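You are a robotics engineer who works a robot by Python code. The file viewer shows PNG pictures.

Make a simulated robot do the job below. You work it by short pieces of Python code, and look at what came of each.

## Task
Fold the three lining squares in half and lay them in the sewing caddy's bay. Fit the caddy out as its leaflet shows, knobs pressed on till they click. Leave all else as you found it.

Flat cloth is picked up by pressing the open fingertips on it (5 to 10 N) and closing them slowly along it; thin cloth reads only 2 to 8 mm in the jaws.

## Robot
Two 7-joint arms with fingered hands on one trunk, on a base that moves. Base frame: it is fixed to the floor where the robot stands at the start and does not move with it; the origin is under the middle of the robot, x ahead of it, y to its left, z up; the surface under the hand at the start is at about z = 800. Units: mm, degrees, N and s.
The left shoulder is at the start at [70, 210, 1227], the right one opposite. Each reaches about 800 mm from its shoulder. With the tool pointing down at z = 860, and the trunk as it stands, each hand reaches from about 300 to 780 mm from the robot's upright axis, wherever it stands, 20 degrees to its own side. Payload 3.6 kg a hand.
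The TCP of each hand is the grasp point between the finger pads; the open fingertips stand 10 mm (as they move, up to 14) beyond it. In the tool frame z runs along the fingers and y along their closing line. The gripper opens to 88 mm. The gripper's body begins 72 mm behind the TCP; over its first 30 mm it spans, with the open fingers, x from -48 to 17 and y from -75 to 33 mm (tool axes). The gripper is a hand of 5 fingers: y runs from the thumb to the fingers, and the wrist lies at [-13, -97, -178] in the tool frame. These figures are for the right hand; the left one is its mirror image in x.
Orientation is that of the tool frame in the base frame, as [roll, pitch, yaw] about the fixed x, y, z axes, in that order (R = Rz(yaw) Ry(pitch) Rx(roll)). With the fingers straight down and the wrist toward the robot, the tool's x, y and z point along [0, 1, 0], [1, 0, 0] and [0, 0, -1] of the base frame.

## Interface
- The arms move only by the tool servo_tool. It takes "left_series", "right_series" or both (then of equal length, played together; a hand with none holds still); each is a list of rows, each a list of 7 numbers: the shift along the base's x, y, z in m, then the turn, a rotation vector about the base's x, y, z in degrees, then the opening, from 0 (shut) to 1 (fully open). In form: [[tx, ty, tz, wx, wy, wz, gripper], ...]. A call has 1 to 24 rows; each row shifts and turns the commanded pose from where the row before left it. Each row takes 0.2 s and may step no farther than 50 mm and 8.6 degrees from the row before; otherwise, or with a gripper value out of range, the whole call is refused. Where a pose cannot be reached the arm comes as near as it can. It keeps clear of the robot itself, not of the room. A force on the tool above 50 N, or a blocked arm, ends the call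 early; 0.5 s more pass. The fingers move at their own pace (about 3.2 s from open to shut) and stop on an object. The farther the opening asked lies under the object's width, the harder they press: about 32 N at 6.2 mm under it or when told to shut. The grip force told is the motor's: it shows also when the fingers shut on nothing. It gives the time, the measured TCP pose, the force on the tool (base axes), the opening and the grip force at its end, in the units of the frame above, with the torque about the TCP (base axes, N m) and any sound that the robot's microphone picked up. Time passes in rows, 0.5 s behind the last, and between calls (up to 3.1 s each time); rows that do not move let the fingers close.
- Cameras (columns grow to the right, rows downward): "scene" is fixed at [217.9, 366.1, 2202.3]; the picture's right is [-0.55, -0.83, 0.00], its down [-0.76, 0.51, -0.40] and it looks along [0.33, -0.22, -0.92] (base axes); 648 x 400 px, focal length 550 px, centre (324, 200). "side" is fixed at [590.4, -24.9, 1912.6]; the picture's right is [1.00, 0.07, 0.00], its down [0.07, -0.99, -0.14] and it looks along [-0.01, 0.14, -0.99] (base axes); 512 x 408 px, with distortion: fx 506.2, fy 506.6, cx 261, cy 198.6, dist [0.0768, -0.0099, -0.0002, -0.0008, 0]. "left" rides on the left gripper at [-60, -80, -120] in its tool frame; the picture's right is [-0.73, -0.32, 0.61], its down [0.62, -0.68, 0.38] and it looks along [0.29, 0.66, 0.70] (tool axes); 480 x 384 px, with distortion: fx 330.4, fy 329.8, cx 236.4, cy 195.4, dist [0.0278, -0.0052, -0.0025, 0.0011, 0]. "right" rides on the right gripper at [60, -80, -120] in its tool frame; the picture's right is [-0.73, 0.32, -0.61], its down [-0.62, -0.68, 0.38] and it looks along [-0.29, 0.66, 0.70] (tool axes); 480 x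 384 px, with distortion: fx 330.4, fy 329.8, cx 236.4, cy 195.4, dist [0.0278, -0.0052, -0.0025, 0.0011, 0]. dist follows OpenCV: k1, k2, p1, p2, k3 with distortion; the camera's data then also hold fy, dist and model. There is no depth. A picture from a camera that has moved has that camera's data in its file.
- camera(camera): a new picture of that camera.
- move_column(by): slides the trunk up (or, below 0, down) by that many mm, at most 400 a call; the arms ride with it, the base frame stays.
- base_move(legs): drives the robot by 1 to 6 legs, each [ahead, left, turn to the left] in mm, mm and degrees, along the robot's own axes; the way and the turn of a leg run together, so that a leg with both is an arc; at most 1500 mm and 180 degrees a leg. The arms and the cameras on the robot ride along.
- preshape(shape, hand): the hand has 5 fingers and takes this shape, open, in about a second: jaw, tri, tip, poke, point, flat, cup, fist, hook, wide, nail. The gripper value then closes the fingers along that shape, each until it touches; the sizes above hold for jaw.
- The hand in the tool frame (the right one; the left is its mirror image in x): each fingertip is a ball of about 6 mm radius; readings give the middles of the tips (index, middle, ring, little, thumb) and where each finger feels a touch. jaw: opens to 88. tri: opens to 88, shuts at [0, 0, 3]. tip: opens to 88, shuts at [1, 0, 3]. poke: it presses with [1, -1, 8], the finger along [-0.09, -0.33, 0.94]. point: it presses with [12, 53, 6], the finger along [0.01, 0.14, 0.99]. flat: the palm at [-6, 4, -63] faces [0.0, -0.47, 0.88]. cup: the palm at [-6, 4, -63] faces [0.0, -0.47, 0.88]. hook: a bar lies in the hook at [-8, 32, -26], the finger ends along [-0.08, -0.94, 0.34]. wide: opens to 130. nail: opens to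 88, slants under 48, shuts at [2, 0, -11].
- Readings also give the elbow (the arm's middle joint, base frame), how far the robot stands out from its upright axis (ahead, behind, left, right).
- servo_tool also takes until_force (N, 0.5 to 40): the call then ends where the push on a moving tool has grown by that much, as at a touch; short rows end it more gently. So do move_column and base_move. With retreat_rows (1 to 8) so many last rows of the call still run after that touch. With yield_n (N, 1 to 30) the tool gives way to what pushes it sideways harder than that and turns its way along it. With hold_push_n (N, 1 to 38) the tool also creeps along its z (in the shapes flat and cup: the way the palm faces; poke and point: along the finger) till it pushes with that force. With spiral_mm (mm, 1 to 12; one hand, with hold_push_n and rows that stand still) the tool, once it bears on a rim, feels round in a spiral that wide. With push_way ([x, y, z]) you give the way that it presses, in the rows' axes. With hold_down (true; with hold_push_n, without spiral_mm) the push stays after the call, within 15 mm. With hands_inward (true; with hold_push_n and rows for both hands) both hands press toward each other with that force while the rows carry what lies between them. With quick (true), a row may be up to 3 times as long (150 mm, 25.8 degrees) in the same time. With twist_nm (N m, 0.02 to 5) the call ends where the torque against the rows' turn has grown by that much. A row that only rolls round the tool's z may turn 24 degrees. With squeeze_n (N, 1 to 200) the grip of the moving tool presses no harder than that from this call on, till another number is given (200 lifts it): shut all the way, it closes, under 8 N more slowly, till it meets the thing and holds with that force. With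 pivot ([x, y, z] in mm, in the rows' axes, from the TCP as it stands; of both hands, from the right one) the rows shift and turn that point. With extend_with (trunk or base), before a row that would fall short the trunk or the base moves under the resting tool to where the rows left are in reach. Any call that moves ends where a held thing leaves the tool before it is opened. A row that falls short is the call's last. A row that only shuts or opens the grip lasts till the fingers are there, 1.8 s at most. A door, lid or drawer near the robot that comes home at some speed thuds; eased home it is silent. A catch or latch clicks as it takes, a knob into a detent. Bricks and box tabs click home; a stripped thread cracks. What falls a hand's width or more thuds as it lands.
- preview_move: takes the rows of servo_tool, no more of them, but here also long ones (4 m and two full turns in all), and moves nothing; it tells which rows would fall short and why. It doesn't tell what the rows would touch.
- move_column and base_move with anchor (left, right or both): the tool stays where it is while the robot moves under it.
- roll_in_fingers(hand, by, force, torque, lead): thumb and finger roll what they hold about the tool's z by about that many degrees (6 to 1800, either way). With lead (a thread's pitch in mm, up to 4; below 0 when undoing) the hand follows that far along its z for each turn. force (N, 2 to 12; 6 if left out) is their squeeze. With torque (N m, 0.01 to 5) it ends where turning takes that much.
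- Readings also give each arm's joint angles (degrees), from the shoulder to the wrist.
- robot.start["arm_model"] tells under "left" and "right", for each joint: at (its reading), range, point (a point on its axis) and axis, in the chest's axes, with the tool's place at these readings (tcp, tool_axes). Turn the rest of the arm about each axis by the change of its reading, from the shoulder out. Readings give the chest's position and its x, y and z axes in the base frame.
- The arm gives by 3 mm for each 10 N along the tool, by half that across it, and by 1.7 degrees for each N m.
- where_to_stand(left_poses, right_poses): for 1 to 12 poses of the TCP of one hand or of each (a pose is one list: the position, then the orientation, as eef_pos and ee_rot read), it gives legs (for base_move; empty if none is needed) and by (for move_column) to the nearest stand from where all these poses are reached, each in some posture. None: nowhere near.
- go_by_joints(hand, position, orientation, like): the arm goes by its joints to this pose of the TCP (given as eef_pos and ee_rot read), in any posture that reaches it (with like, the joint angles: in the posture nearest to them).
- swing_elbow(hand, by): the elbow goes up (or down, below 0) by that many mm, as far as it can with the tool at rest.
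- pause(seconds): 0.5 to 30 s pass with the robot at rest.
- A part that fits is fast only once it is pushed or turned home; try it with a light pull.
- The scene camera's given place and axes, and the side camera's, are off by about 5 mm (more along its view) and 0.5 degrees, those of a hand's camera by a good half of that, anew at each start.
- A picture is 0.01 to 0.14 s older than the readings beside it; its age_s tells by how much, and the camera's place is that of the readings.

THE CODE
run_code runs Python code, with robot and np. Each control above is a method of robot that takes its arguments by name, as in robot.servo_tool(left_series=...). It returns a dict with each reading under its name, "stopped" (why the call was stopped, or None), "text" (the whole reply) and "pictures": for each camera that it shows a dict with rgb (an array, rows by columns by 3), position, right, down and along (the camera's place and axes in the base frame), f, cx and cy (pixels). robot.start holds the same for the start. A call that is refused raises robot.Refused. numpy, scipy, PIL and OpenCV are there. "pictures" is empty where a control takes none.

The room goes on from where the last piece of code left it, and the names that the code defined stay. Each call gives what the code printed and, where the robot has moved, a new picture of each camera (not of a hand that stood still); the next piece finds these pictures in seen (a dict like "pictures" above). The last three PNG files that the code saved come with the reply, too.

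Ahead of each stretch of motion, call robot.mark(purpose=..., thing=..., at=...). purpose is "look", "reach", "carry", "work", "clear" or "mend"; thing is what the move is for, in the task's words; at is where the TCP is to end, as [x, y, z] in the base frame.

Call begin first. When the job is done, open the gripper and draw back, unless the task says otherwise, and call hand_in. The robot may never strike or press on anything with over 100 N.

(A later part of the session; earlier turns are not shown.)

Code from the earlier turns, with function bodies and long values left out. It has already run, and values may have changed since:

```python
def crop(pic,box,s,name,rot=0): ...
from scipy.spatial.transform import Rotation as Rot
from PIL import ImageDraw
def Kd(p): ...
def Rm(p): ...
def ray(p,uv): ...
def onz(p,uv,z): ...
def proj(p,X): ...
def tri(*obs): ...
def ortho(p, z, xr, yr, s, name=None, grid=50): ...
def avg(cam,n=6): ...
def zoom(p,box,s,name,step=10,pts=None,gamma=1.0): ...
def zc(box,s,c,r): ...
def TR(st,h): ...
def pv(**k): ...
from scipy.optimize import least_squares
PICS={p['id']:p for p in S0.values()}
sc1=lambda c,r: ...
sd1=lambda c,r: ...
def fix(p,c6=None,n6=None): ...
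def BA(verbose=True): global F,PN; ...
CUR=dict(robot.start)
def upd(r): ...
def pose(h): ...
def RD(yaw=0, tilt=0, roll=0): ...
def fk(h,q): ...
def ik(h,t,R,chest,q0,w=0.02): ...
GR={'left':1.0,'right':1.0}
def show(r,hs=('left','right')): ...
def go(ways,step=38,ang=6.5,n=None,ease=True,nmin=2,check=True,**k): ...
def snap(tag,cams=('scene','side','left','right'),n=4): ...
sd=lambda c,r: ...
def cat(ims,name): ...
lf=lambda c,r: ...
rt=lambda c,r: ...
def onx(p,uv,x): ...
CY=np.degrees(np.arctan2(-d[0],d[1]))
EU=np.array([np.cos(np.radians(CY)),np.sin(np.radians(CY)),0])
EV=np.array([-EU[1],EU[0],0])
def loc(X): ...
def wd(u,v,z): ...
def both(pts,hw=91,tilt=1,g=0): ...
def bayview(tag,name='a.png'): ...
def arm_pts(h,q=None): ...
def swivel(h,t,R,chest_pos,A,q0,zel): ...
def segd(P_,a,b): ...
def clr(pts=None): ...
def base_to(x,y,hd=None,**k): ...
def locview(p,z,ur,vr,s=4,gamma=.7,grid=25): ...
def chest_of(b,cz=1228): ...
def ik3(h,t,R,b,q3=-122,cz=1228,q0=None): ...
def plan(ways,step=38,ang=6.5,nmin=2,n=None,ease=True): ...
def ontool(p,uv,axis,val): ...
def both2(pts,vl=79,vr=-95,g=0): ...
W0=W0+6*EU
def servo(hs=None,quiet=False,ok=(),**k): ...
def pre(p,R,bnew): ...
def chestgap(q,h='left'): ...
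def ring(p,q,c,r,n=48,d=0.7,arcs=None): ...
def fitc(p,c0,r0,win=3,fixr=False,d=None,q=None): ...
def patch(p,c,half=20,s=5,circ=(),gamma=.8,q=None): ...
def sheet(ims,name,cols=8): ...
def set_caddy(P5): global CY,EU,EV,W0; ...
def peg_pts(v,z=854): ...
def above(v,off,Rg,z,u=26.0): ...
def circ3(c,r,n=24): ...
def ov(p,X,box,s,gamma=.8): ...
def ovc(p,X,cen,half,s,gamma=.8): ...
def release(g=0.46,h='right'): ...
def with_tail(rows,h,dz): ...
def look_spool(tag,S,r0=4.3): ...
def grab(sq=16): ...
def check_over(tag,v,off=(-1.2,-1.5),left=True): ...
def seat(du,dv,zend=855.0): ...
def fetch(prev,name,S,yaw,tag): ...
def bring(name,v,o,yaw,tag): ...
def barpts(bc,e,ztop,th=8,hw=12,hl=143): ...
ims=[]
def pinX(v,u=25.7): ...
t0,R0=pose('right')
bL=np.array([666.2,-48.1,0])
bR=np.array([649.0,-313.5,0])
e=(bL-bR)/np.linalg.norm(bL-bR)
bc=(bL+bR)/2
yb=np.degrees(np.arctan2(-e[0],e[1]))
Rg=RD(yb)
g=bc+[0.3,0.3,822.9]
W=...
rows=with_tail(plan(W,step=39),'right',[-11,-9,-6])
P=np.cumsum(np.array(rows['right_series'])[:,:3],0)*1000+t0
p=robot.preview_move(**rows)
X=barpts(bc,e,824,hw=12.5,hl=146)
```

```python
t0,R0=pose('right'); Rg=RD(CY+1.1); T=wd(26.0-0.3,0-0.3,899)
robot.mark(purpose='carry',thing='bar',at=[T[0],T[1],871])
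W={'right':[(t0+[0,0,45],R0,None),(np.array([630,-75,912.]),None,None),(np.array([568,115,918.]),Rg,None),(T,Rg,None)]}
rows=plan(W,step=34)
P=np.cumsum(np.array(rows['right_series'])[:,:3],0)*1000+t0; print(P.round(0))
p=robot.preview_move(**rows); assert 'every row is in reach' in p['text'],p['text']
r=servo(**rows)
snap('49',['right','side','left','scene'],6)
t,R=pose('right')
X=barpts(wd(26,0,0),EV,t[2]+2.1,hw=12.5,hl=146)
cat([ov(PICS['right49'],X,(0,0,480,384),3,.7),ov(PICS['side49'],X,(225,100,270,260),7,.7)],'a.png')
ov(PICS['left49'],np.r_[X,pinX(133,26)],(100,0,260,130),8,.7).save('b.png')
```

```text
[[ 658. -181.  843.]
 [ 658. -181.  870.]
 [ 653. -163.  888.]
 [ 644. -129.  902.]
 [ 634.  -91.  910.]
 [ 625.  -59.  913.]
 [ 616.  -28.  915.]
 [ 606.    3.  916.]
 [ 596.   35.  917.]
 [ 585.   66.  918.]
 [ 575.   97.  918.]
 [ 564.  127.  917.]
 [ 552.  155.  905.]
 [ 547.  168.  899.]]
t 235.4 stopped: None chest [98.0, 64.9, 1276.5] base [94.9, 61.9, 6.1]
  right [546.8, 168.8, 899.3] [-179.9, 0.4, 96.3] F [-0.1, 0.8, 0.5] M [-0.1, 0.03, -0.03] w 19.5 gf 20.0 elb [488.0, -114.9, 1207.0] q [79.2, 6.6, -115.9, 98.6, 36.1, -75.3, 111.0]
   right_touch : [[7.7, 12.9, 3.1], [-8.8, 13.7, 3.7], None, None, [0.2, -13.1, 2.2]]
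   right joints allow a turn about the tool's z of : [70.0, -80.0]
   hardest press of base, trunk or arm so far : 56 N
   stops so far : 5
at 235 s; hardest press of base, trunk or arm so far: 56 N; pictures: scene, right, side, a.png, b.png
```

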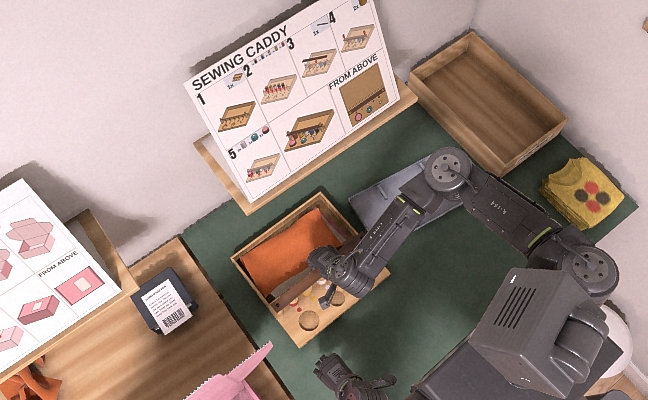

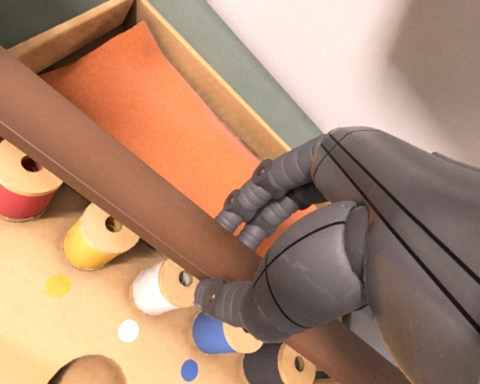

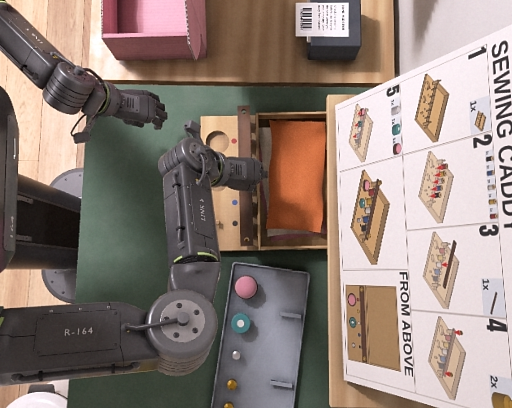

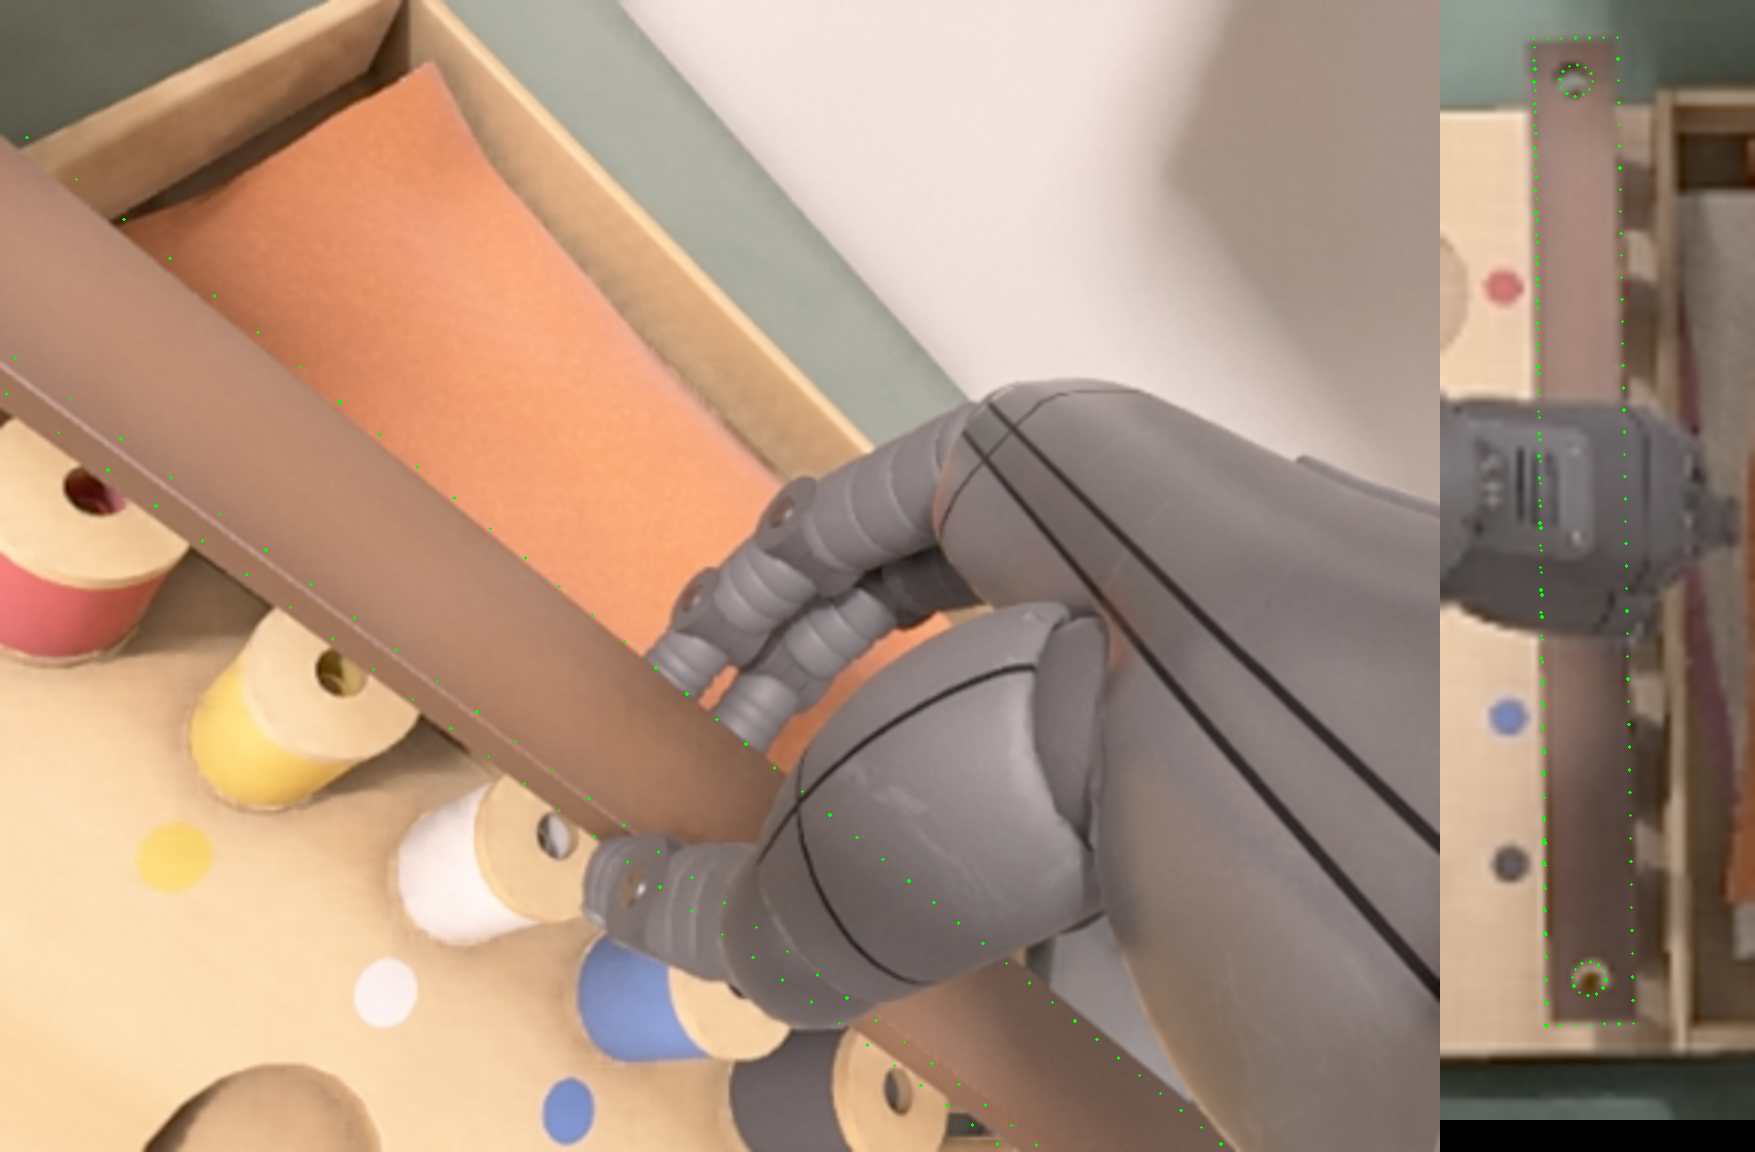

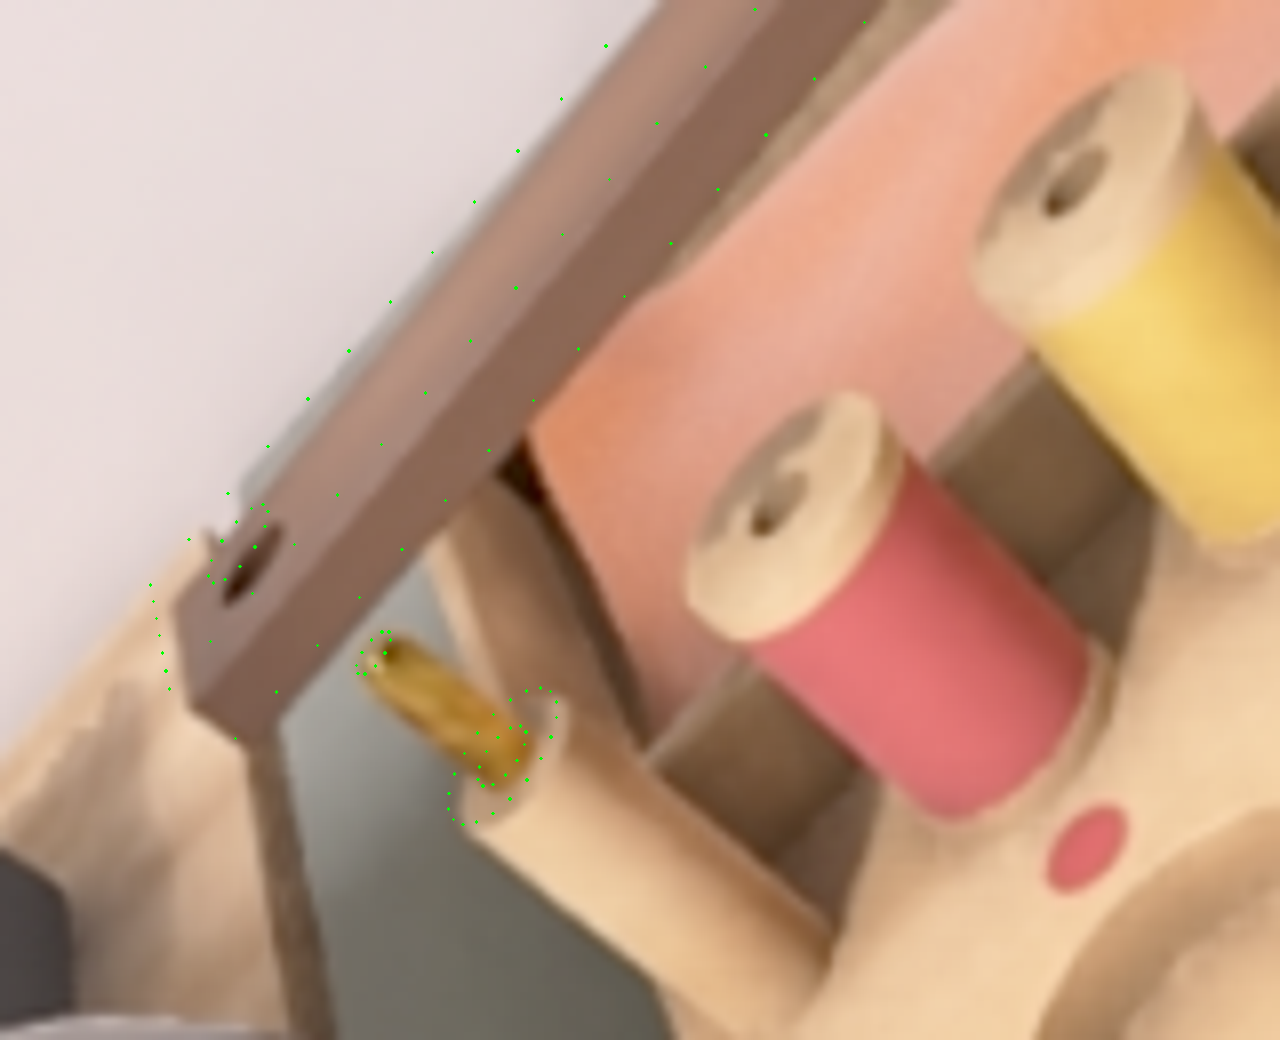

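```python
from scipy.ndimage import map_coordinates, gaussian_filter
def edge_obs(p,q,A,B,n=14,w=3.0,line=False):
    img=gaussian_filter(p['rgb'].astype(float),(0.6,0.6,0)); out=[]
    a,b=proj(q,[A,B]); 
    for s in np.linspace(0,1,n):
        X=A+(B-A)*s; uv=proj(q,[X,X+(B-A)*.01]); d=uv[1]-uv[0]; d/=np.linalg.norm(d); nn=np.array([-d[1],d[0]]); uv=uv[0]
        if not(5<uv[0]<p['rgb'].shape[1]-5 and 5<uv[1]<p['rgb'].shape[0]-5): continue
        ts=np.arange(-w-1,w+1.01,.1); prof=0
        for k in(-1.5,0,1.5):
            pts=uv+d*k+ts[:,None]*nn
            prof=prof+np.stack([map_coordinates(img[...,c],[pts[:,1],pts[:,0]],order=3) for c in range(3)],1)
        g=np.linalg.norm(prof[10:]-prof[:-10],axis=1) if not line else prof[5:-5].sum(1)-.5*(prof[10:]+prof[:-10]).sum(1)
        i=np.argmax(g); out.append((s,uv+ts[5+i]*nn,nn))
    return out
def barmodel(x,P):
    Rb=Rot.from_rotvec(np.radians([x[3],x[4],x[5]])).as_matrix(); L=np.atleast_2d(P)@Rb.T+x[:3]
    return W0+L[:,:1]*EU+L[:,1:2]*EV+L[:,2:]*np.array([0,0,1.])
def fitbar(tag,x0,extra=()):
    HW=12.5; obs=[]
    specs=[('right',(HW,90,0),(HW,22,0),False,4),('right',(-HW,85,0),(-HW,15,0),True,3),('right',(HW,-85,0),(HW,-140,0),False,3),('right',(-HW,-62,0),(-HW,-90,0),True,2.5),
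           ('side',(HW,140,0),(HW,50,0),False,1.5),('side',(-HW,140,0),(-HW,50,0),False,1.5),('side',(HW,-60,0),(HW,-140,0),False,1.5),('side',(-HW,-60,0),(-HW,-140,0),False,1.5),
           ('side',(-8,146,0),(8,146,0),False,1.5),('side',(-8,-146,0),(8,-146,0),False,1.5),
           ('left',(-HW,140,0),(-HW,70,0),False,4),('left',(-HW,140,-8),(-HW,70,-8),False,3),('left',(-8,146,0),(8,146,0),False,4)]
    for cam,A,B,line,w in specs:
        p=PICS[cam+tag]; q=fix(p); A=np.array(A,float);B=np.array(B,float)
        for s,uv,nn in edge_obs(p,q,*barmodel(x0,[A,B]),n=12 if abs(A[1]-B[1])>1 else 4,w=w,line=line): obs.append((cam,q,A+(B-A)*s,uv,nn))
    def res(x): return np.r_[[ (proj(q,barmodel(x,P))[0]-uv)@nn for cam,q,P,uv,nn in obs],0.3*x[4]]
    s=least_squares(res,x0,loss='soft_l1',f_scale=.3); rr=res(s.x)
    for c in('right','side','left'): print(c,np.round(np.sqrt(np.mean([r_**2 for r_,o in zip(rr,obs) if o[0]==c])),2),end='; ')
    print('pose',s.x); 
    for v in(133,-133): print(v,loc(barmodel(s.x,[0,v,-8.])[0]))
    return s.x
xb=fitbar('49',np.array([26,0,900.5,-.5,0,.3])); xb=fitbar('49',xb)
for nm,vs in(('right49',(46,0,-46)),('side49',(92,-46,-92)),('left49',(92,46,0))):
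    for v in vs: c,r_,sc,_=fitc(PICS[nm],wd(0,v,820.7),6,win=1.5); print(nm,v,loc(c),round(r_,1))
```

```text
right 0.58; side 0.38; left 1.36; pose [ 26.    0.2 901.6  -0.9  -0.8   0.5]
133 [ 24.9 133.  891.5]
-133 [  27.3 -132.9  895.7]
right 0.6; side 0.33; left 1.35; pose [ 25.9   0.1 901.6  -0.9  -0.8   0.5]
133 [ 24.9 133.  891.5]
-133 [  27.3 -133.   895.7]
right49 46 [ -0.1  46.  820.7] 6.0
right49 0 [ -0.    0.1 820.7] 6.0
right49 -46 [ -0.1 -45.8 820.7] 5.9
side49 92 [ -0.   91.8 820.7] 5.7
side49 -46 [ -0.  -46.  820.7] 5.7
side49 -92 [  0.1 -92.1 820.7] 5.7
left49 92 [ -0.3  91.8 820.7] 5.9
left49 46 [ -0.5  45.8 820.7] 6.0
left49 0 [  0.1   0.  820.7] 5.9
at 235 s; hardest press of base, trunk or arm so far: 56 N; pictures: none, as the robot has not moved
```

```python
w=0.9*EU+np.array([0,0,-0.5]); d=-0.2*EU
rows=[[d[0]/1000,d[1]/1000,-0.002,*w,0.0],[0,0,-0.003,0,0,0,0.0],[0,0,-0.003,0,0,0,0.0],[0,0,-0.003,0,0,0,0.0],[0,0,-0.003,0,0,0,0.0]]
r=servo(right_series=rows,until_force=3)
snap('50',['right','side','left'],4)
t,R=pose('right')
xb=fitbar('50',np.array([26,0,t[2]+2.3,0,0,0])); xb=fitbar('50',xb)
X=barpts(wd(26,0,0),EV,t[2]+2.3,hw=12.5,hl=146)
cat([ov(PICS['left50'],np.r_[X,pinX(133,26)],(100,0,260,130),8,.7),ov(PICS['side50'],X,(225,100,270,260),7,.7)],'a.png')
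```

```text
t 237.0 stopped: None chest [97.9, 64.9, 1276.5] base [94.9, 61.9, 6.1]
  right [546.6, 168.0, 885.0] [179.9, -0.6, 95.7] F [-0.5, 0.6, 0.1] M [-0.09, -0.03, -0.02] w 19.5 gf 20.4 elb [485.0, -116.0, 1196.0] q [77.2, 6.7, -116.5, 97.3, 33.7, -74.2, 112.3]
   right_touch : [[8.1, 12.6, 2.6], [-6.8, 13.3, 2.6], None, None, [0.0, -13.0, 1.4]]
   right joints allow a turn about the tool's z of : [70.0, -80.0]
   hardest press of base, trunk or arm so far : 56 N
   stops so far : 5
right 0.68; side 0.54; left 1.65; pose [ 25.4   1.  887.6   0.3  -0.9   0.1]
133 [ 25.2 134.1 880.2]
-133 [  25.8 -131.9  879. ]
right 0.76; side 0.53; left 1.42; pose [ 25.4   1.2 887.6   0.3  -0.9   0.1]
133 [ 25.2 134.3 880.4]
-133 [  25.8 -131.7  878.9]
at 237 s; hardest press of base, trunk or arm so far: 56 N; pictures: scene, right, side, a.png
```

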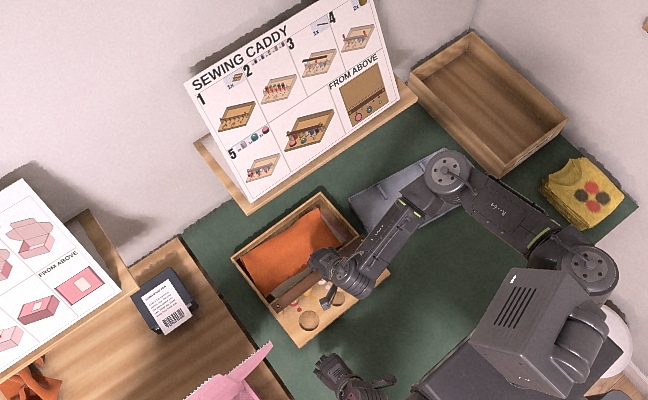

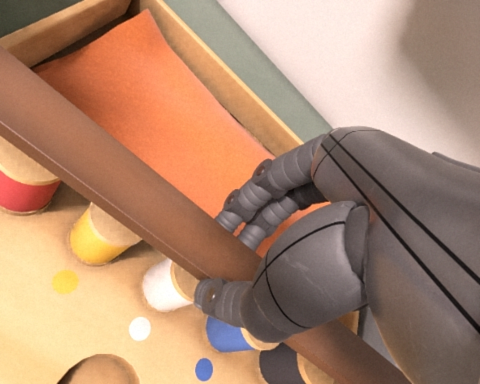

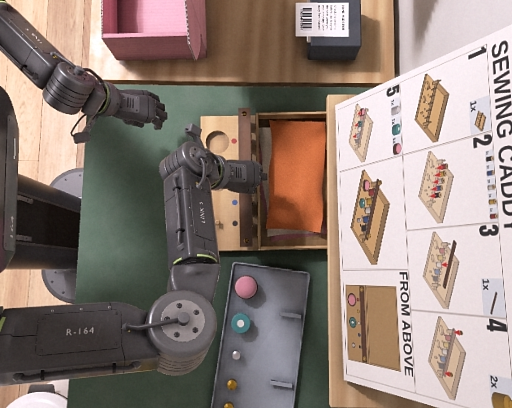

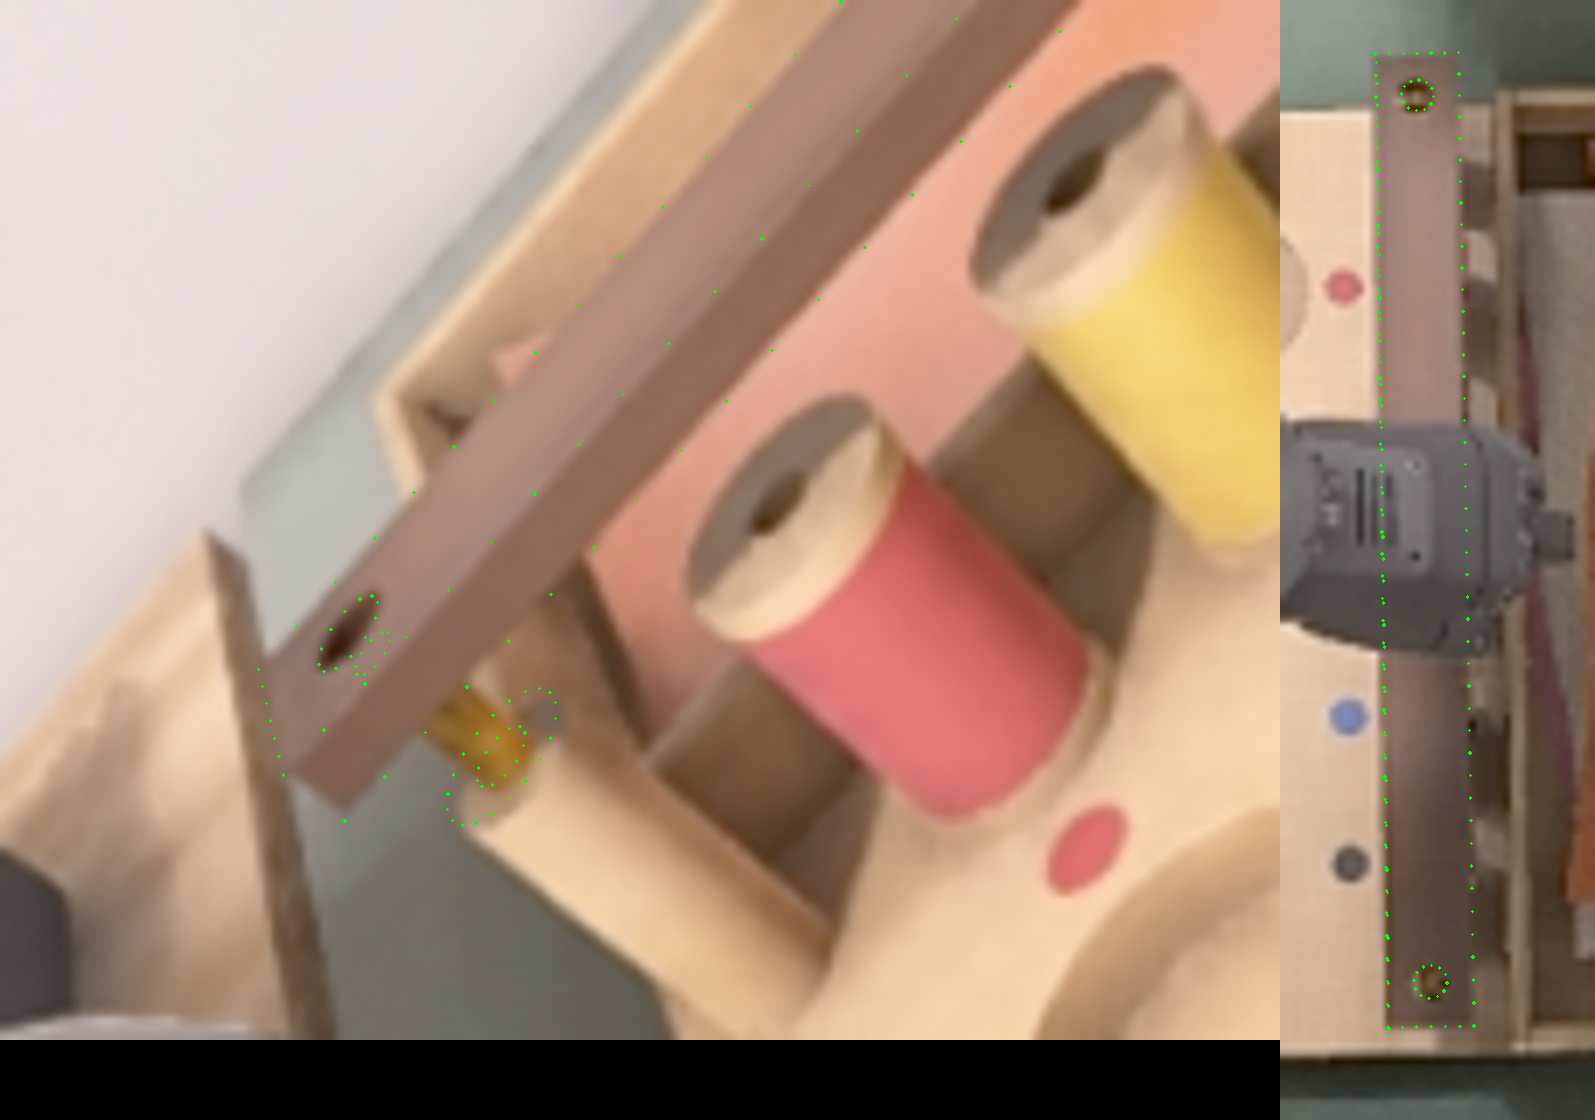

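```python
rows=[[0,0,-0.004,0,0,0,0.0]]*3+[[0,0,-0.002,0,0,0,0.0],[0,0,-0.0015,0,0,0,0.0]]
r=servo(right_series=rows,until_force=4)
snap('51',['right','side','left'],4)
t,R=pose('right')
X=barpts(wd(26,0,0),EV,873.3,hw=12.5,hl=146)
cat([ov(PICS['left51'],np.r_[X,pinX(133,26)],(100,0,260,130),8,.7),ov(PICS['side51'],X,(225,100,270,260),7,.7)],'a.png')
ov(PICS['right51'],X,(0,0,480,384),3,.7).save('b.png')
```

```text
t 238.4 stopped: None chest [97.9, 65.0, 1276.6] base [94.9, 61.9, 6.1]
  right [547.0, 168.3, 869.8] [179.9, -0.7, 95.8] F [-0.7, 0.2, 1.0] M [-0.04, -0.04, 0.01] w 19.5 gf 20.0 elb [482.0, -114.0, 1185.0] q [75.3, 6.2, -117.2, 95.0, 32.0, -73.0, 112.4]
   right_touch : [[7.6, 13.0, 2.9], [-7.6, 13.7, 3.0], None, None, [-0.5, -13.5, 2.3]]
   right joints allow a turn about the tool's z of : [70.0, -80.0]
   hardest press of base, trunk or arm so far : 56 N
   stops so far : 5
at 238 s; hardest press of base, trunk or arm so far: 56 N; pictures: scene, right, side, a.png, b.png
```

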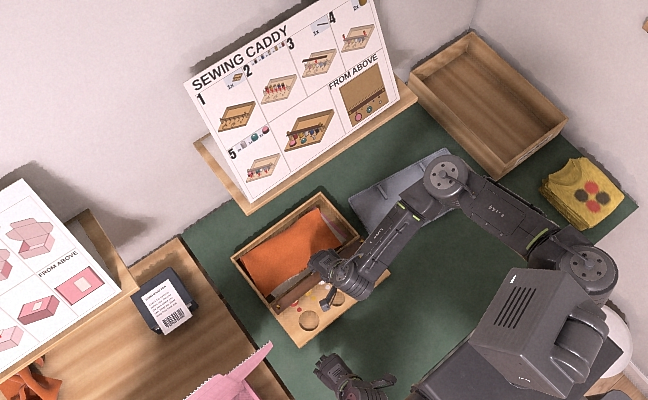

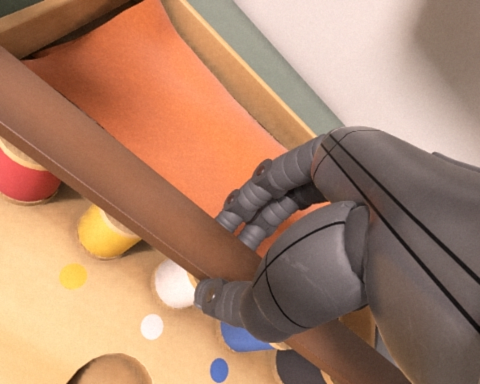

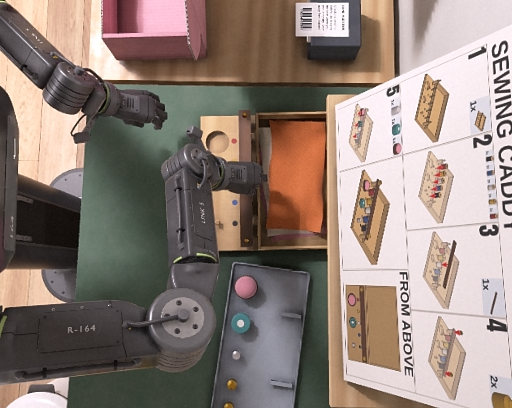

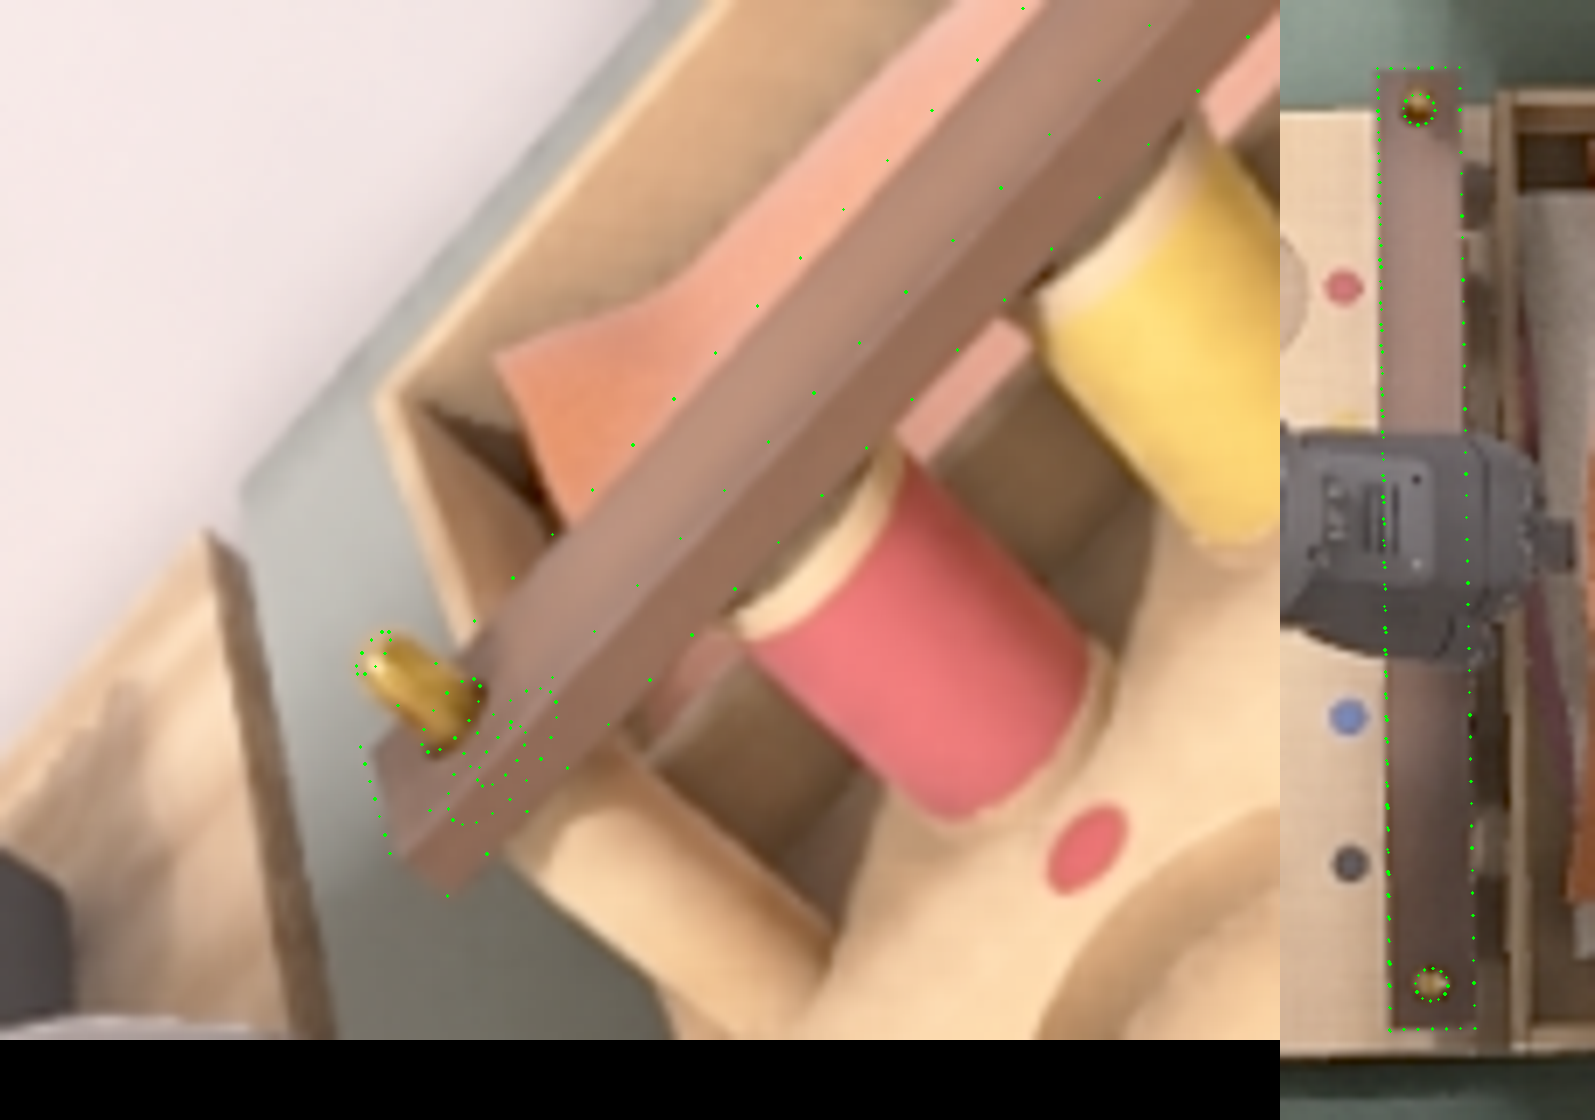

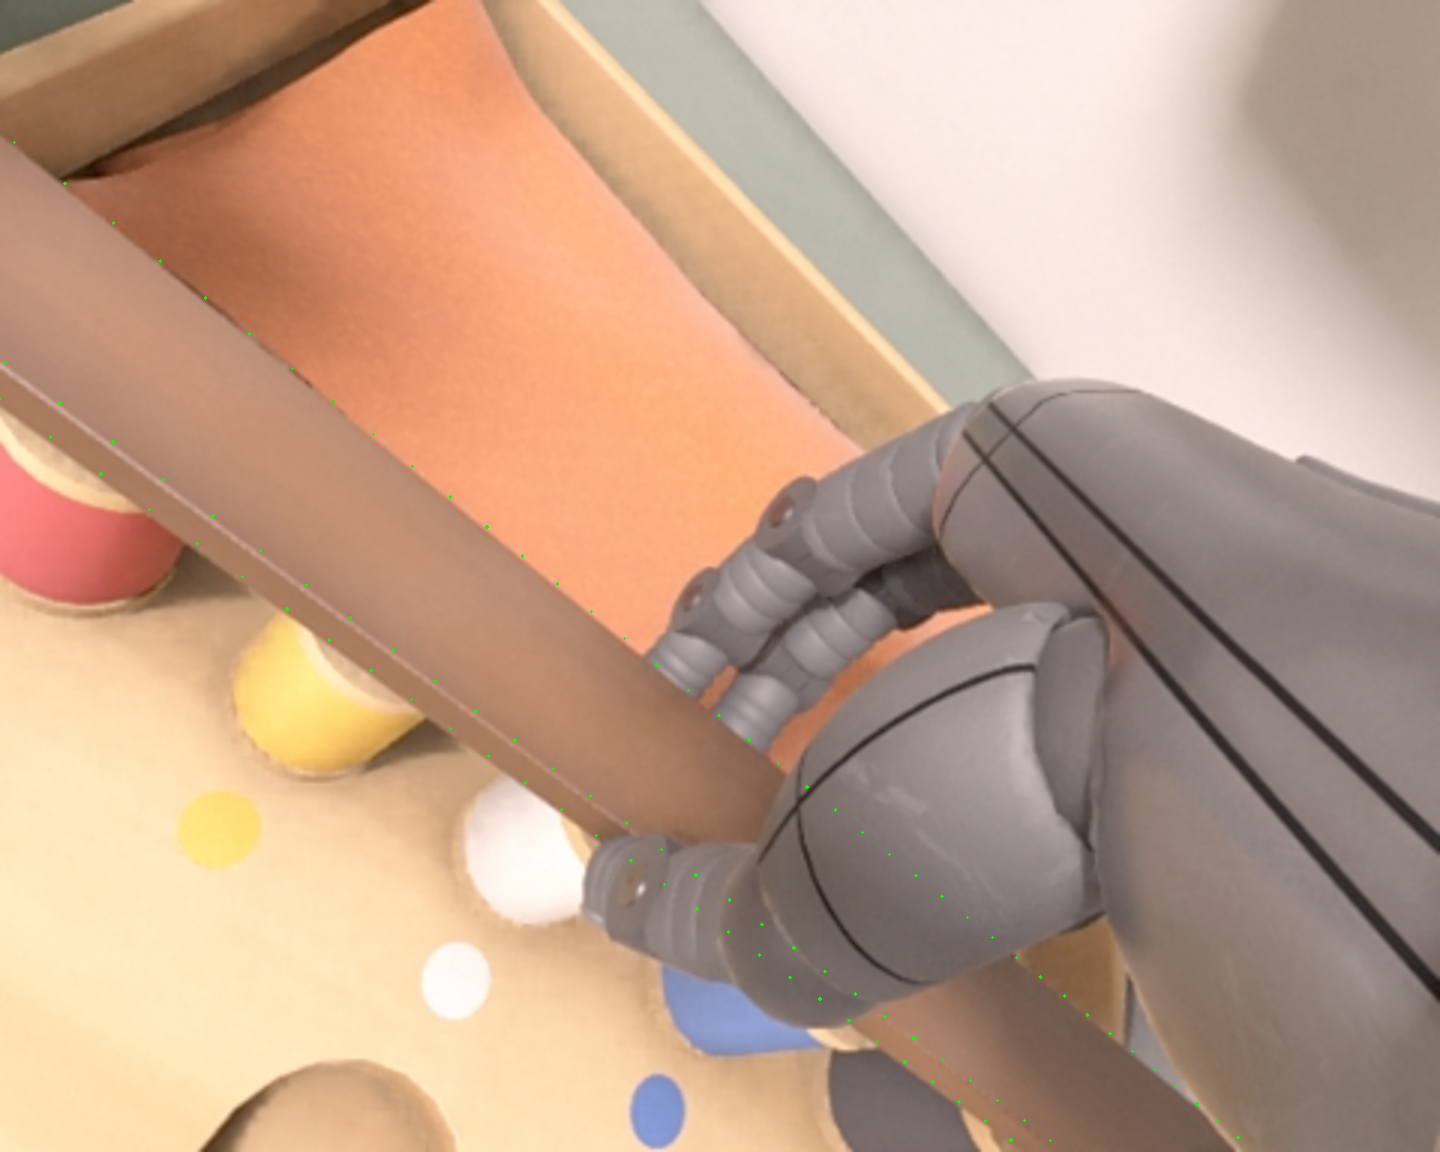

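```python
C={'thim':np.array([553,-198,815.]),'k1':np.array([548,-258,812.]),'k2':np.array([545,-303,812.])}
ims=[]
for k in ['right19','right27','right40','right42','right44','right47','left20','left21','right1','side51']:
    p=PICS[k]; q=fix(p)
    for n,c in C.items():
        uv=proj(q,c)[0]
        if 0<uv[0]<p['rgb'].shape[1] and 0<uv[1]<p['rgb'].shape[0]:
            dist=np.linalg.norm(c-q['position']); half=int(24*q['f']/dist)+1
            im=ovc(p,np.array([c]),c,half,150/half); ImageDraw.Draw(im).text((2,2),'%s %s'%(k,n),fill=(0,255,255)); ims.append(im)
sheet(ims,'a.png',6)
```

```text
at 238 s; hardest press of base, trunk or arm so far: 56 N; pictures: a.png
```

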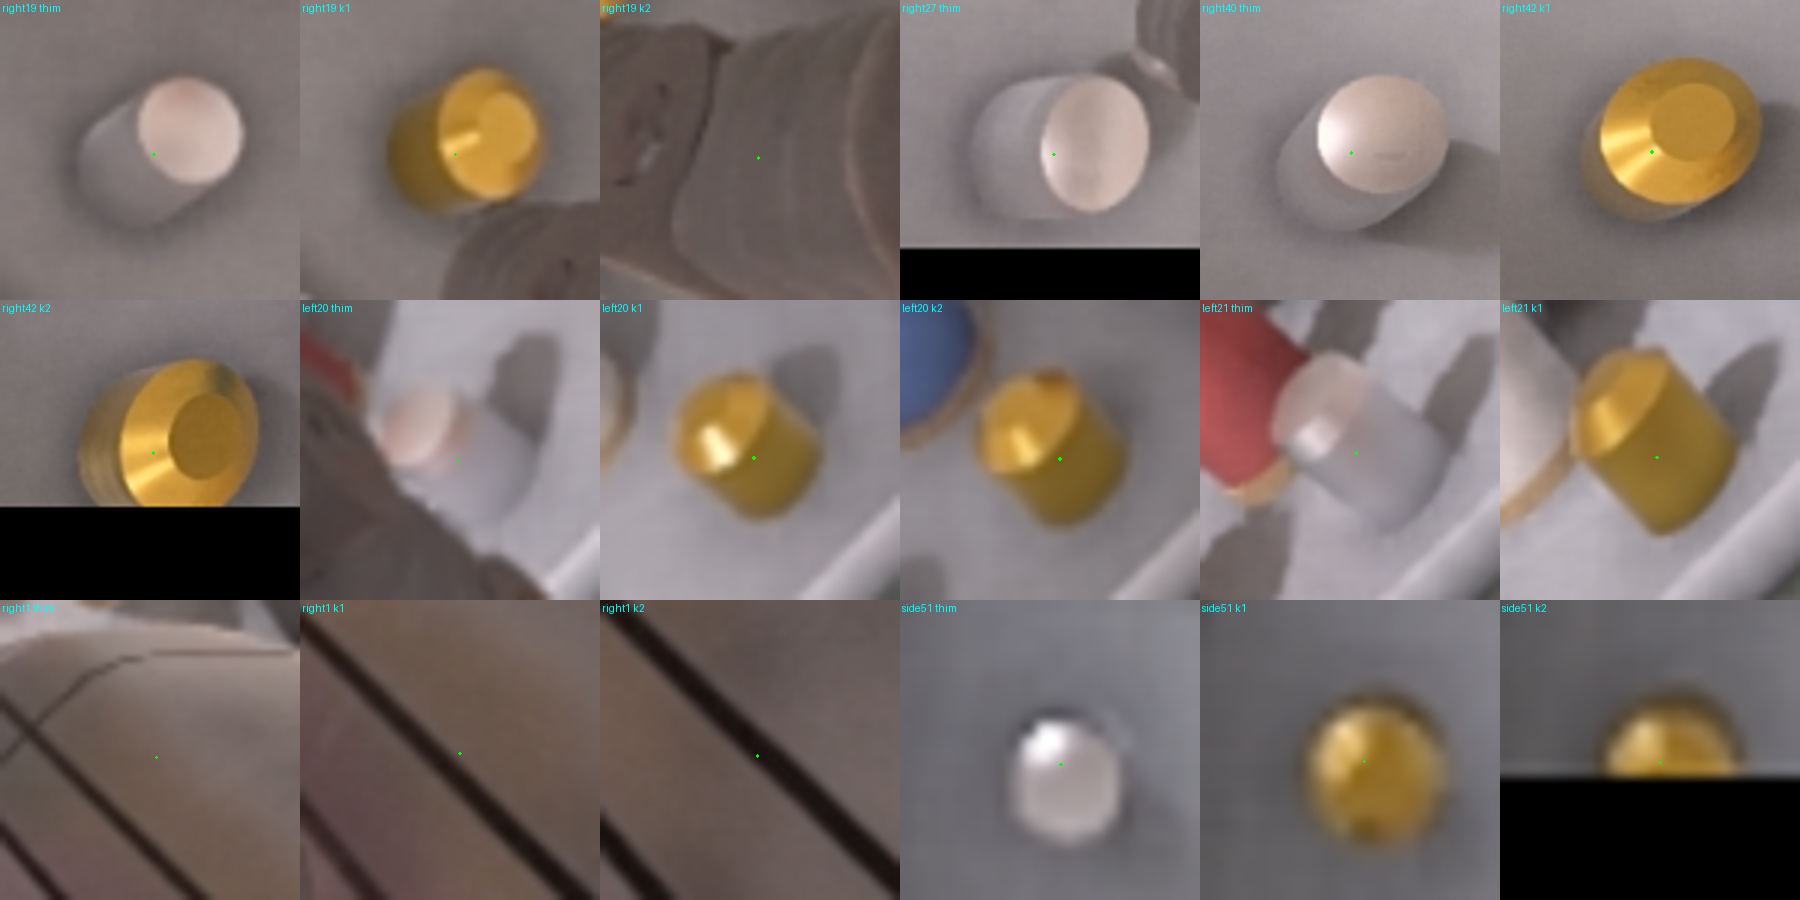

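```python
def multi(views,c0,r0,zs,win=2):
    for z in zs:
        out=[]
        for k in views:
            c,r_,sc,_=fitc(PICS[k],[c0[0],c0[1],z],r0,win=win); out.append(np.r_[c[:2],r_,sc])
        out=np.array(out); print(z,out[:,:2].mean(0).round(1),'spread',out[:,:2].std(0).round(2),'r',out[:,2].round(1),'sc',out[:,3].round(1))
print('k1 rim'); multi(['right19','right42','left21','left20'],(550,-258),10.2,[816,818,819,820,821,822],win=2.5)
print('k1 top'); multi(['right19','right42'],(550,-258),5.3,[821,823,824,825,827],win=2.5)
print('thim rim'); multi(['right19','right27','right40','left21'],(553.5,-198),8,[823,825,826,827,828,830],win=2.5)
```

```text
k1 rim
816 [ 552.6 -259. ] spread [1.7 0.5] r [9.1 9.8 9.9 9.4] sc [7.4 9.1 5.  6.9]
818 [ 552.6 -259. ] spread [1.9 0.3] r [9.  9.7 9.2 9.3] sc [7.4 9.2 5.8 6.9]
819 [ 551.6 -258.7] spread [1.4 0. ] r [9.  9.6 9.8 9.3] sc [7.4 9.2 5.8 6.9]
820 [ 550.5 -258.6] spread [0.6 0.2] r [9.  9.5 9.7 9.3] sc [7.4 9.2 5.8 6.9]
821 [ 549.3 -258.6] spread [0.5 0.4] r [8.9 9.5 9.6 9.2] sc [7.4 9.2 5.9 6.9]
822 [ 548.4 -258.2] spread [1.  0.5] r [ 8.9  9.4 10.5  9.2] sc [7.4 9.2 5.4 6.9]
k1 top
821 [ 551.8 -259.3] spread [0.2 0.8] r [5.1 5.1] sc [5.9 6.7]
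823 [ 551.  -258.9] spread [0.  0.4] r [5.1 5. ] sc [5.9 6.7]
824 [ 550.6 -258.7] spread [0.1 0.2] r [5.1 5. ] sc [5.9 6.7]
825 [ 550.1 -258.5] spread [0.2 0. ] r [5.  4.9] sc [5.9 6.7]
827 [ 549.3 -258.1] spread [0.4 0.4] r [5.  4.9] sc [5.9 6.7]
thim rim
823 [ 556.6 -198.8] spread [2.4 0.8] r [8.1 8.2 8.2 8.5] sc [9.3 9.2 8.2 5.7]
825 [ 554.7 -198.9] spread [0.4 0.1] r [8.1 8.1 8.1 8.4] sc [9.3 9.3 8.2 5.7]
826 [ 553.8 -199. ] spread [0.6 0.6] r [8.  8.  8.  8.3] sc [9.3 9.3 8.2 5.8]
827 [ 552.9 -199. ] spread [1.6 1. ] r [8.  8.  8.  8.2] sc [9.3 9.3 8.2 5.8]
828 [ 551.9 -199. ] spread [2.6 1.5] r [8.  8.  7.9 8.1] sc [9.3 9.3 8.2 5.8]
830 [ 553.9 -197.4] spread [2.2 1.3] r [7.9 7.9 7.8 8.1] sc [9.3 9.3 8.3 4.1]
at 238 s; hardest press of base, trunk or arm so far: 56 N; pictures: none, as the robot has not moved
```

```python
multi(['right42','left20'],(547,-303.5),9.5,[820,820.5,821],win=2.5)
K1=np.array([550.1,-258.6,820.5])
t0,R0=pose('right'); Rg=RD(12); g=np.array([K1[0]+.3,K1[1]+.4,818.3])
robot.mark(purpose='clear',thing='bar',at=(t0+[0,0,38]).tolist())
release(0.42)
robot.mark(purpose='reach',thing='knob',at=g.tolist())
W={'right':[(t0+[0,0,32],R0,None),(np.array([548,60,913.]),None,None),(np.array([549,-60,903.]),None,None),(np.array([550,-215,868.]),Rg,None),(g+[0,0,24],Rg,None)]}
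rows=with_tail(plan(W,step=40),'right',[-10,-9,-5])
P=np.cumsum(np.array(rows['right_series'])[:,:3],0)*1000+t0; print(P.round(0))
p=robot.preview_move(**rows); assert 'every row is in reach' in p['text'],p['text']
r=servo(**rows)
def knobX(c,zb): # c: axis, zb: foot
    return np.r_[circ3([c[0],c[1],zb],9.5),circ3([c[0],c[1],zb+16],9.5),circ3([c[0],c[1],zb+20.3],5,12)]
def look_knob(tag,c0,zb,win=2.5):
    snap(tag,['right'],4); p=PICS['right'+tag]; t,R=pose('right')
    c,r_,sc,_=fitc(p,[c0[0],c0[1],zb+20.3],5.0,win=win); o=R.T@(c-t); print('top',c,round(r_,2),round(sc,1),'in tool',o,'loc',loc(c))
    cat([zoom(p,(0,0,480,384),2,None,step=0),ovc(p,knobX(c,zb),c-[0,0,8],48,8)],'a.png'); return c,o
c,o=look_knob('52',K1,804.5)
```

```text
820 [ 547.6 -303.5] spread [0.2 0.1] r [9.5 9.3] sc [7.2 6.6]
820.5 [ 547.2 -303.4] spread [0.1 0. ] r [9.5 9.3] sc [7.2 6.6]
821 [ 546.8 -303.3] spread [0.4 0. ] r [9.5 9.2] sc [7.2 6.6]
[[ 547.  168.  896.]
 [ 547.  155.  907.]
 [ 547.  111.  912.]
 [ 548.   62.  913.]
 [ 548.   23.  912.]
 [ 548.  -16.  908.]
 [ 549.  -55.  904.]
 [ 549.  -94.  898.]
 [ 549. -133.  891.]
 [ 549. -172.  882.]
 [ 550. -209.  870.]
 [ 550. -243.  853.]
 [ 550. -258.  842.]
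 [ 550. -258.  832.]
 [ 550. -258.  823.]
 [ 550. -258.  818.]]
t 244.4 stopped: None chest [97.3, 62.8, 1274.9] base [94.9, 61.9, 6.1]
  right [549.4, -258.3, 818.4] [-180.0, -0.1, 101.9] F [-0.1, 1.0, -0.2] M [-0.11, -0.02, -0.04] w 36.8 gf 0.1 elb [312.0, -415.0, 1219.0] q [66.5, 74.3, -119.2, 103.8, 2.1, -24.0, 91.3]
   right joints allow a turn about the tool's z of : [130.0, -310.0]
   hardest press of base, trunk or arm so far : 56 N
   stops so far : 5
top [ 550.  -258.7  824.8] 4.97 7.0 in tool [-0.5  0.5 -6.4] loc [  -9.7 -425.5  824.8]
at 244 s; hardest press of base, trunk or arm so far: 56 N; pictures: scene, right, side, a.png
```

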